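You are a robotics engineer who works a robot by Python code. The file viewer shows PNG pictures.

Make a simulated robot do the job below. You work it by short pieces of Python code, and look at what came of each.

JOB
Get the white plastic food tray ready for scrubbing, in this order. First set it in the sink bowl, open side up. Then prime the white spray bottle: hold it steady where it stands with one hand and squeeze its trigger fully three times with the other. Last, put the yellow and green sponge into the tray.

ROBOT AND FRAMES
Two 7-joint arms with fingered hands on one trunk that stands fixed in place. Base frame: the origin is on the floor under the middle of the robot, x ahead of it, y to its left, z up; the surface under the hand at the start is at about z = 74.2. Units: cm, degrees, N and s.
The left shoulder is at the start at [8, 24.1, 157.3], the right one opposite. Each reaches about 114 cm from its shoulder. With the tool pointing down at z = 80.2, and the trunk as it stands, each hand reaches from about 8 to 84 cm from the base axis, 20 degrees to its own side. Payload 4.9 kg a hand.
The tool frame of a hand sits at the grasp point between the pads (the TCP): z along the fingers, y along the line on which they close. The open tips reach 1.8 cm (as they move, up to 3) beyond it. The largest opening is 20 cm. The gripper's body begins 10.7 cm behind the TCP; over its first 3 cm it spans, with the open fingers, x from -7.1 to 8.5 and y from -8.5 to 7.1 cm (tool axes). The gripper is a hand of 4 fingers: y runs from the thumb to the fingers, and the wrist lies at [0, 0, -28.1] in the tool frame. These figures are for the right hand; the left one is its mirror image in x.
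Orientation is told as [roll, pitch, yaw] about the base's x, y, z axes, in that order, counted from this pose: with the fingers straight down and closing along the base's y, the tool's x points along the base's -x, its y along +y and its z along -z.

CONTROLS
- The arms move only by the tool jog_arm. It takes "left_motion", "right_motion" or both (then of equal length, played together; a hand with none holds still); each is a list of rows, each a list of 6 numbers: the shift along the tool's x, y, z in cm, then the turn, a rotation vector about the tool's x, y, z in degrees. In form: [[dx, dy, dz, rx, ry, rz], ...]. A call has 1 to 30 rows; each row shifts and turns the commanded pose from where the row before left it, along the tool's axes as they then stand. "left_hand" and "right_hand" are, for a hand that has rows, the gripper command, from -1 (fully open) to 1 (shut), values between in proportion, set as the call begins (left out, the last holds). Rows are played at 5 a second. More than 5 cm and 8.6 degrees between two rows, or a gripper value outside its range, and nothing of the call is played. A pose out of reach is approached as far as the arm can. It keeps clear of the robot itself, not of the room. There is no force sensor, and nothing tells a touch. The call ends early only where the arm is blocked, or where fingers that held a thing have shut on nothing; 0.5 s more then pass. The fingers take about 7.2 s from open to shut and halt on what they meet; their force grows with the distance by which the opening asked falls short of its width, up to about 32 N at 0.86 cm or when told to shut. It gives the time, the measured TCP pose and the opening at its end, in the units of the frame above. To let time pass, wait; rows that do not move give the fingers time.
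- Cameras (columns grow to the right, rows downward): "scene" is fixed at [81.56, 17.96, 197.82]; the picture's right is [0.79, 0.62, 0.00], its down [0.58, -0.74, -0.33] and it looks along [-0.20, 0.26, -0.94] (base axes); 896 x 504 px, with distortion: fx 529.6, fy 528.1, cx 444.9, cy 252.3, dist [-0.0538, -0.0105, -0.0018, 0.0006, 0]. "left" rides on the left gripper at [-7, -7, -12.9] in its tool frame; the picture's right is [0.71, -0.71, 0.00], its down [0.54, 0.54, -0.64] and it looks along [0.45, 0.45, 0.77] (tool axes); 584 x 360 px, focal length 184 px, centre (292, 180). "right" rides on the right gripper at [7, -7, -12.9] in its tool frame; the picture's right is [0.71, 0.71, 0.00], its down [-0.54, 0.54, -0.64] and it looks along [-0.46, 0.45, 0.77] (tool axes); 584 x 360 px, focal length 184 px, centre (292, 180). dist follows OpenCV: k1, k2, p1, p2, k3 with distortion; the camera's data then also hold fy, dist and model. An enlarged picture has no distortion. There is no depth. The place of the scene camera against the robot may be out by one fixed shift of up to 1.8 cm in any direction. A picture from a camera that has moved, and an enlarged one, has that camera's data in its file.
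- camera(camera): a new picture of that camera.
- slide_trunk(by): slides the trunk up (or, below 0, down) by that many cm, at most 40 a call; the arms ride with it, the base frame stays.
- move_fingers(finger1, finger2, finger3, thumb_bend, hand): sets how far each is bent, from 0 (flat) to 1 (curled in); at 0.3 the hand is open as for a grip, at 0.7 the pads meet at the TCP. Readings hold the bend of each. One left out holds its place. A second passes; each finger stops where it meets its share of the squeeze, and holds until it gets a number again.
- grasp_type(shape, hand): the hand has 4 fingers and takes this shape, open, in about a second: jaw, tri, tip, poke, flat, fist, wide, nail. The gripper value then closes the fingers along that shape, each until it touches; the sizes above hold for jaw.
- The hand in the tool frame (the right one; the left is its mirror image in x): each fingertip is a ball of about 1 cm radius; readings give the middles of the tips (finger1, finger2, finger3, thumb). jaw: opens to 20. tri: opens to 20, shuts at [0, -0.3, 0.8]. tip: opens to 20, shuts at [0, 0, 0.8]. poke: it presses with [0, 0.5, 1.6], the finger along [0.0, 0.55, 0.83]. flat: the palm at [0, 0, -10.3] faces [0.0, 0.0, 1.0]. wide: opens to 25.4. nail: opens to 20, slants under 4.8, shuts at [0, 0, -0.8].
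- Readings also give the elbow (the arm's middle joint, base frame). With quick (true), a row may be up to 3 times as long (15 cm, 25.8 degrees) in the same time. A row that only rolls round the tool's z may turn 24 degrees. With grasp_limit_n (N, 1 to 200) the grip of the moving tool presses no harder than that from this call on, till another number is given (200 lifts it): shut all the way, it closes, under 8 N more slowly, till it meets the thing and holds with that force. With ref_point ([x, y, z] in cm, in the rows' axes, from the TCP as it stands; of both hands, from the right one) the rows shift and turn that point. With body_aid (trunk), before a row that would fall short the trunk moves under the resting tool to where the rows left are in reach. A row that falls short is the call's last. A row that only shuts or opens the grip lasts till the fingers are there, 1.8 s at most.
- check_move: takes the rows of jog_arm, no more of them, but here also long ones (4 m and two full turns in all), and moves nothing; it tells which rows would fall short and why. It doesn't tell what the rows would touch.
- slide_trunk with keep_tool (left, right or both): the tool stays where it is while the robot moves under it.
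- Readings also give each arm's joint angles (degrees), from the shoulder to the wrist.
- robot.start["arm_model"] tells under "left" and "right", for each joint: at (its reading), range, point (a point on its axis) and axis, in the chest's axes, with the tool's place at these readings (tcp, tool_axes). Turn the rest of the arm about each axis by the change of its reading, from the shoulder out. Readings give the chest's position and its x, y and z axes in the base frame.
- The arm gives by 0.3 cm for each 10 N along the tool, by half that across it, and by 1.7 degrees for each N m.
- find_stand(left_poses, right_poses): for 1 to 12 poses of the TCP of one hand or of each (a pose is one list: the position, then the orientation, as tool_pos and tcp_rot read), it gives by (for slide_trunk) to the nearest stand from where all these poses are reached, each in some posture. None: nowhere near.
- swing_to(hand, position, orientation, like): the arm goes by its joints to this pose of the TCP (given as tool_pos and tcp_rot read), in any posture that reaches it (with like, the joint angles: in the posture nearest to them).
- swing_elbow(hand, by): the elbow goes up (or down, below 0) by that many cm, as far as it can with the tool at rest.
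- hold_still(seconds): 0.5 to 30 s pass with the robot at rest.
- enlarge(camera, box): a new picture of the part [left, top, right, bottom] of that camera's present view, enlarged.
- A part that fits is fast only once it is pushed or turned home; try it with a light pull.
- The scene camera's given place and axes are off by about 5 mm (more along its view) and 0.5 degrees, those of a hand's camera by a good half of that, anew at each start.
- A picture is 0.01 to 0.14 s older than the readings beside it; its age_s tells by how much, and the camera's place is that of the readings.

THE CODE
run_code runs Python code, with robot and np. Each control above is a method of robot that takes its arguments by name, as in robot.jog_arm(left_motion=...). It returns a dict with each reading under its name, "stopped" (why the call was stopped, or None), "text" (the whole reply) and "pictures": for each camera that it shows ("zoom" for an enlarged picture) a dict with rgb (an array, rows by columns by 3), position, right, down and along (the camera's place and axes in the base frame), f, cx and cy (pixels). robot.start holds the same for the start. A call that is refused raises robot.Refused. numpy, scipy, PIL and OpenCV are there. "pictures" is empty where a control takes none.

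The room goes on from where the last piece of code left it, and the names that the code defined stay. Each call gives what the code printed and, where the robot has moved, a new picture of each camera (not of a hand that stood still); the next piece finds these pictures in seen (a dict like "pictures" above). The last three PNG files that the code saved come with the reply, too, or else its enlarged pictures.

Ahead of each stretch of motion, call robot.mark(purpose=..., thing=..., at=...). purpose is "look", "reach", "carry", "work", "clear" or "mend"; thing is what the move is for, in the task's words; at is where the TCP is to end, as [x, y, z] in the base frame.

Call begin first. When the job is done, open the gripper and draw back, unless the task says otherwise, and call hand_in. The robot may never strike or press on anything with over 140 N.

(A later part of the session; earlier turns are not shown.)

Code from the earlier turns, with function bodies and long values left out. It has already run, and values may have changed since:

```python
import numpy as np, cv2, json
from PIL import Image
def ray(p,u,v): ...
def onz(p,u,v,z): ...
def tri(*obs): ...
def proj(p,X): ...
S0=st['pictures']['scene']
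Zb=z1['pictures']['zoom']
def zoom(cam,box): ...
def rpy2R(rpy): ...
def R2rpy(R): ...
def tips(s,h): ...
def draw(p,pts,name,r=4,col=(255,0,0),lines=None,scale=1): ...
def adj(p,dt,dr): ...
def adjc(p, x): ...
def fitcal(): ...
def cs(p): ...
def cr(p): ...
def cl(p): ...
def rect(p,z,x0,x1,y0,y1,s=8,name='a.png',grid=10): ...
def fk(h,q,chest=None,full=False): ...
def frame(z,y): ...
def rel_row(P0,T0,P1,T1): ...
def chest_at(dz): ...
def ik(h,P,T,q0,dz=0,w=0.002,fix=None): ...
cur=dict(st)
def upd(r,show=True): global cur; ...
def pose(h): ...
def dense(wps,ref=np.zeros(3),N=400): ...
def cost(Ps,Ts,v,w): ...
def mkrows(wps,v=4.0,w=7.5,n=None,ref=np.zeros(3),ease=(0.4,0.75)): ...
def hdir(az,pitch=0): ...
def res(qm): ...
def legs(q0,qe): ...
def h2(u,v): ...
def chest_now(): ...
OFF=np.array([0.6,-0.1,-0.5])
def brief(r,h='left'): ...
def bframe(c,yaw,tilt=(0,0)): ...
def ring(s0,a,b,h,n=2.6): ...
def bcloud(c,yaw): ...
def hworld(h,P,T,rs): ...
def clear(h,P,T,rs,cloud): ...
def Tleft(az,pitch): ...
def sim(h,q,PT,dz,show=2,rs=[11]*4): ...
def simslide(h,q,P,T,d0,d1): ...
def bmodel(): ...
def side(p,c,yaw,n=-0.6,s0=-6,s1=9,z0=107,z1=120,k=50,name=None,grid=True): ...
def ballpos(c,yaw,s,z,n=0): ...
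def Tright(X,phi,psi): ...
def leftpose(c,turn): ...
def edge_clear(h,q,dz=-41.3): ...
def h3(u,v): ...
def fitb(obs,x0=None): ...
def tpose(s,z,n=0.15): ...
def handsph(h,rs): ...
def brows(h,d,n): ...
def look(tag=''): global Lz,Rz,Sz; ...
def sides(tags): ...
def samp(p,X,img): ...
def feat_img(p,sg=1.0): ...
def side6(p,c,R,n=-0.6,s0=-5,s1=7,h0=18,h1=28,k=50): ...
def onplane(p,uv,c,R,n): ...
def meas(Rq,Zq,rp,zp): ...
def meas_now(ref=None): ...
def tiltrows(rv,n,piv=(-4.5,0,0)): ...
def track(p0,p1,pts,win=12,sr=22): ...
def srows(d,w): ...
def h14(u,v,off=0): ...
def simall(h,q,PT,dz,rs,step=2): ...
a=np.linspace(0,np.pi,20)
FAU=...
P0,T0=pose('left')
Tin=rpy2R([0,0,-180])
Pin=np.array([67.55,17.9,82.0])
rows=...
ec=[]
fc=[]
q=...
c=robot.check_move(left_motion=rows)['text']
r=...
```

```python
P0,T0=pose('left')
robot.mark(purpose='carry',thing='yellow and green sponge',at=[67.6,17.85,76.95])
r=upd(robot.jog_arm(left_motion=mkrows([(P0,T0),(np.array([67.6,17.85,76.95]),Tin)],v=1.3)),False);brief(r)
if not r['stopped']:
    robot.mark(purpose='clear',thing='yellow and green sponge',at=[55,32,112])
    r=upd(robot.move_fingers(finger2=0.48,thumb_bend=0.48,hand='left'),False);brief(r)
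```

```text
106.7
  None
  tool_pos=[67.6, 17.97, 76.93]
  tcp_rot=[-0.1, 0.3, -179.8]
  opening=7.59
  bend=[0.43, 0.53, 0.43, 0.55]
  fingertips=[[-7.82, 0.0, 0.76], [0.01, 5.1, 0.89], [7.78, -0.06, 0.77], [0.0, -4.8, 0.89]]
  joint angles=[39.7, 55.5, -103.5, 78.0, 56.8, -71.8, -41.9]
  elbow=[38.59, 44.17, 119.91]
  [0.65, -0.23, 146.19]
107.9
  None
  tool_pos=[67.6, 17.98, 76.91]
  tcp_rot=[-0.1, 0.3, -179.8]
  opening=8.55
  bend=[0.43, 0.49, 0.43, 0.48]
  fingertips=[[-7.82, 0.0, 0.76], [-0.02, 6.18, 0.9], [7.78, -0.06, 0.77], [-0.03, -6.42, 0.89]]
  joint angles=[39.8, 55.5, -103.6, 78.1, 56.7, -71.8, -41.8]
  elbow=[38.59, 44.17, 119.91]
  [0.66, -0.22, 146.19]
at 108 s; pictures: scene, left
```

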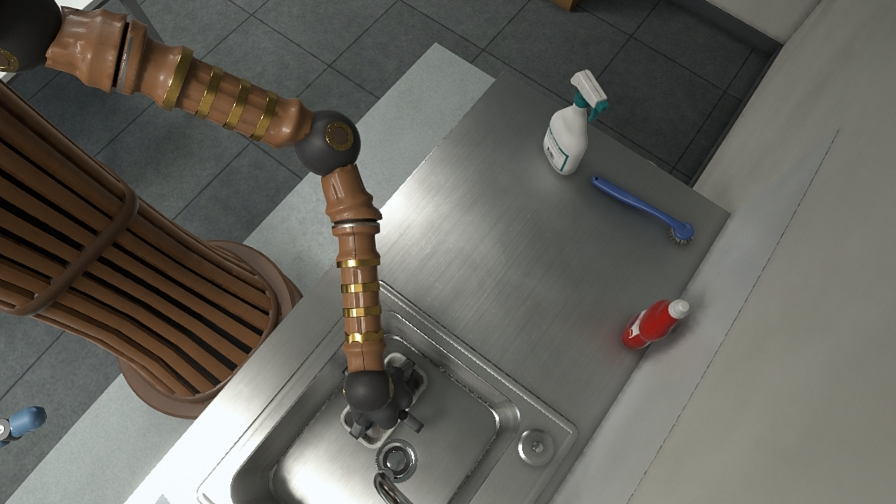

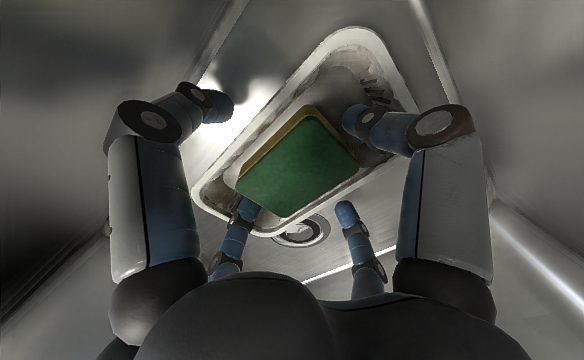

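```python
P0,T0=pose('left'); Pu=np.array([67.4,19.3,96.5]); Pe=np.array([57,36,110.]); Te=rpy2R([0,0,-160])
rows1=mkrows([(P0,T0),(P0+[0.1,0,6],T0),(np.array([67.9,18.4,91]),T0),(Pu,T0)],v=3.6,ease=(0.45,0.8)); PT1=mkrows.last
rows2=mkrows([(Pu,T0),(np.array([65,24,102.5]),rpy2R([0,0,-174])),(Pe,Te)],v=4.2); PT2=mkrows.last
q=np.array(cur['left_joint angles']); ec=[];fc=[]
for PT,rs in((PT1,[7.8,6.4,7.8,6.4]),(PT2,[11]*4)):
    for P,T in zip(*PT):
        q,e=ik('left',P-OFF,T,q,dz=-11.3); ec.append(edge_clear('left',q,-11.3)[0]); fc.append(clear('left',P,T,rs,FAU)[0]-1.3)
c=robot.check_move(left_motion=rows1+rows2)['text'];print(c,min(ec),min(fc))
if c.startswith('every') and min(ec)>6 and min(fc)>2.5:
    robot.mark(purpose='clear',thing='yellow and green sponge',at=[float(x) for x in Pe])
    r=upd(robot.jog_arm(left_motion=rows1),False);print(r['stopped'])
    if not r['stopped']: r=upd(robot.jog_arm(left_motion=rows2,left_hand=-1))
    Za=zoom('scene',[310,335,460,480]); Zq=zoom('scene',[520,55,660,195]); Se=robot.camera(camera='scene')['pictures']['scene']
    Image.fromarray(Za['rgb']).save('a.png'); Image.fromarray(np.hstack([Zb['rgb'][:,200:650],Zq['rgb'][:,200:650]])).save('b.png')
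    Image.fromarray(np.hstack([S0['rgb'][50:,330:750],Se['rgb'][50:,330:750]])).save('c.png')
```

```text
every row is in reach
left fingertips at the last pose, as now bent (base frame): [[49.7, 33.4, 109.1], [59.1, 30.2, 109.0], [64.3, 38.7, 109.1], [54.8, 42.0, 109.0]] 8.6 5.1000000000000005
None
time: 111.9
left_tool_pos: [56.98, 36.07, 109.94]
left_tcp_rot: [0.7, 0.0, -160.0]
left_opening: 19.93
left_shape: jaw
left_bend: [0.3, 0.3, 0.3, 0.3]
left_fingertips: [[-10.97, 0.03, 0.79], [0.0, 11.02, 0.83], [11.07, 0.02, 0.85], [-0.05, -10.95, 0.81]]
left_joint angles: [71.6, 73.1, -89.7, 119.4, 75.4, -97.9, -23.3]
left_elbow: [25.16, 63.07, 133.13]
right_tool_pos: [59.98, -10.07, 146.65]
right_tcp_rot: [132.0, -89.7, -76.6]
right_opening: 19.93
right_shape: jaw
right_bend: [0.3, 0.3, 0.3, 0.3]
right_fingertips: [[11.01, 0.0, 0.76], [-0.02, 11.0, 0.83], [-10.99, -0.01, 0.74], [-0.03, -11.04, 0.87]]
right_joint angles: [79.7, 94.2, -90.8, 141.0, -32.1, -7.3, 34.4]
right_elbow: [20.27, -67.22, 149.27]
left joints allow a turn about the tool's z of: [150.0, -200.0]
trunk travel left (down, up): [-47.8, 36.2]
chest position: [0.52, 0.07, 146.14]
chest axes: [[1.0, -0.0001, -0.0033], [0.0001, 1.0, -0.0002], [0.0033, 0.0002, 1.0]]
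at 112 s; pictures: scene, right, left, a.png, b.png, c.png
```

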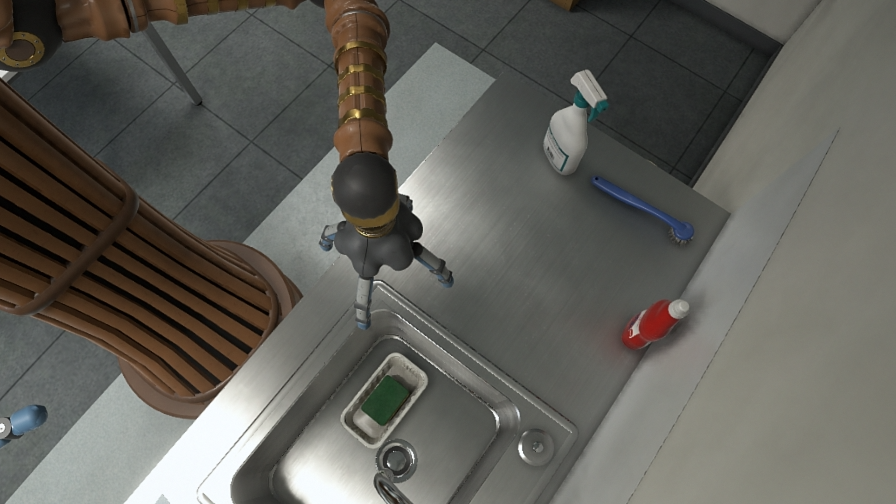

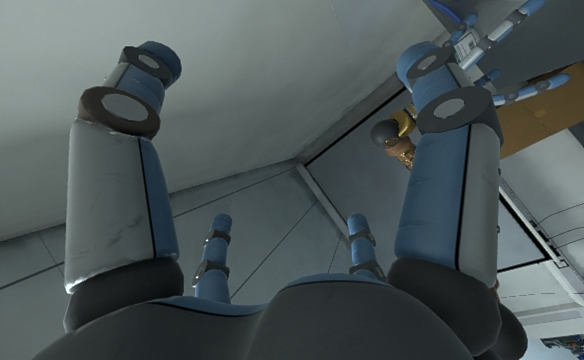

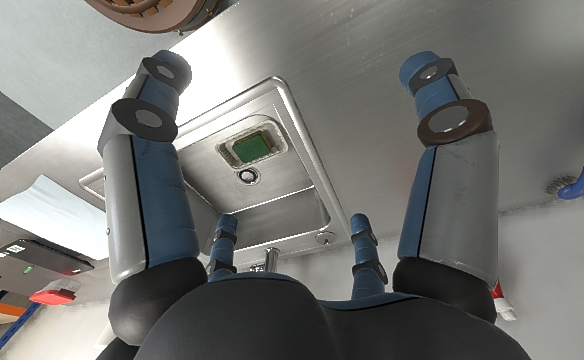

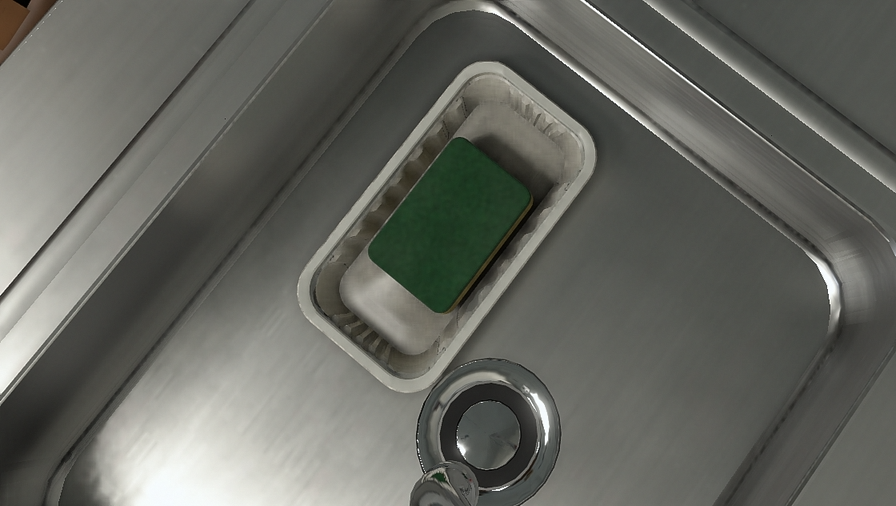

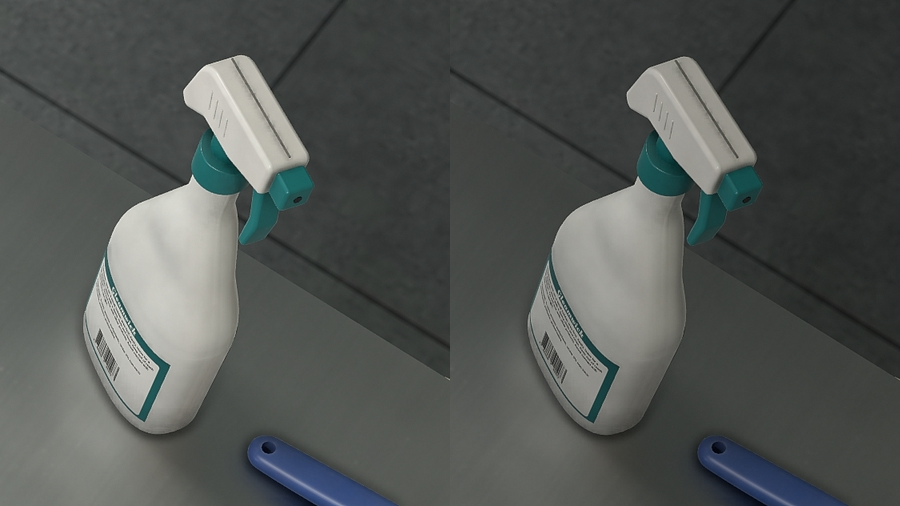

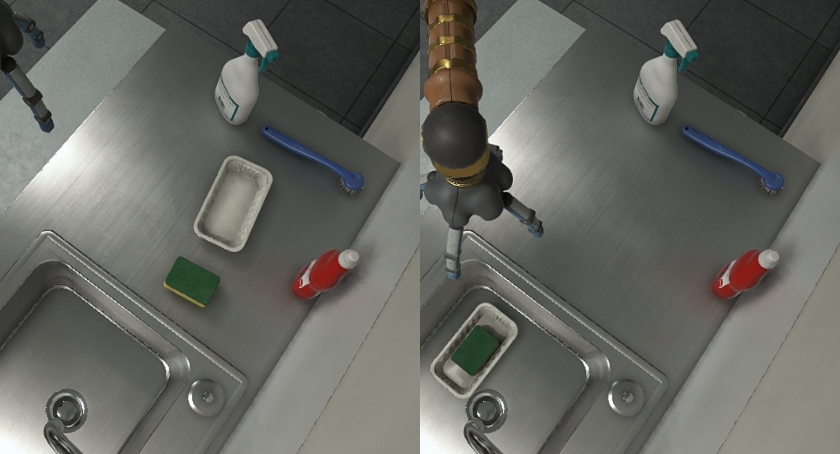

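```python
Lf=cl(zoom('left',[0,140,130,330])); draw(Lf,[[42.8,-48.5,91.15]],'a.png',r=6,scale=2)
Lw=cl(seen['left'])
for uv in((22,240),(92,268),(0,250),(55,298)): print(onz(Lw,*uv,93))
```

```text
[ 57.83 -53.32  93.  ]
[ 77.73 -53.79  93.  ]
[ 57.76 -67.25  93.  ]
[  89.45 -103.51   93.  ]
at 112 s; pictures: a.png
```

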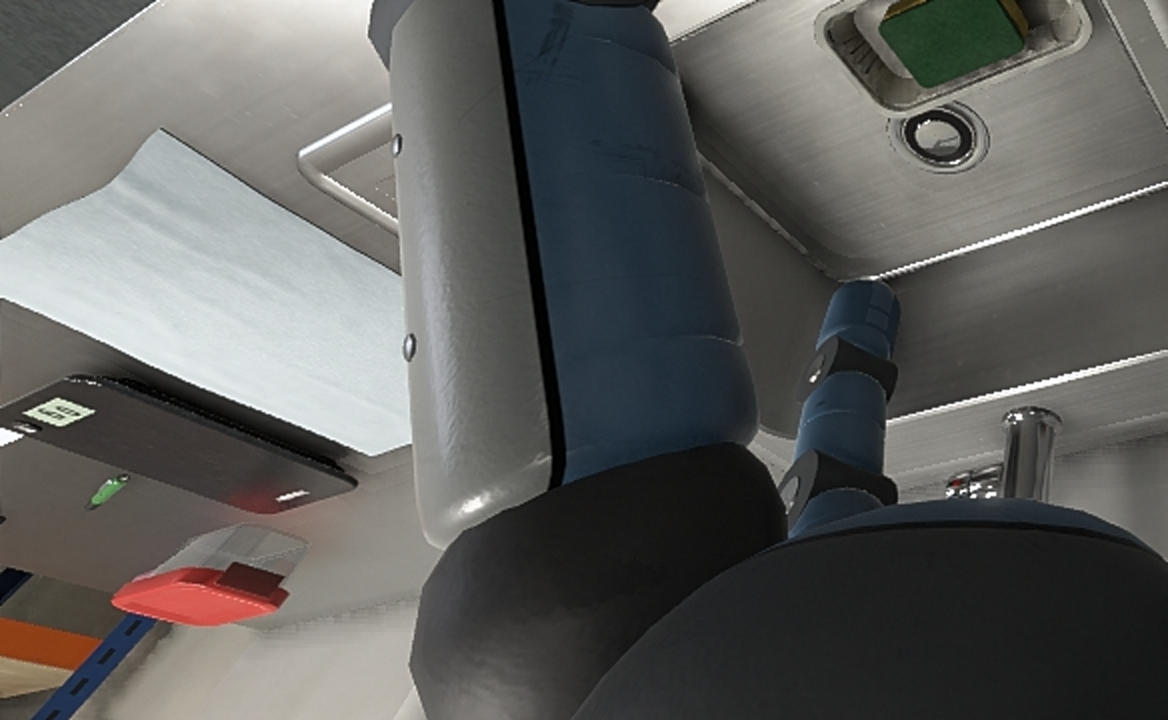

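Request:
hand_in()

```text
Handed in.
```

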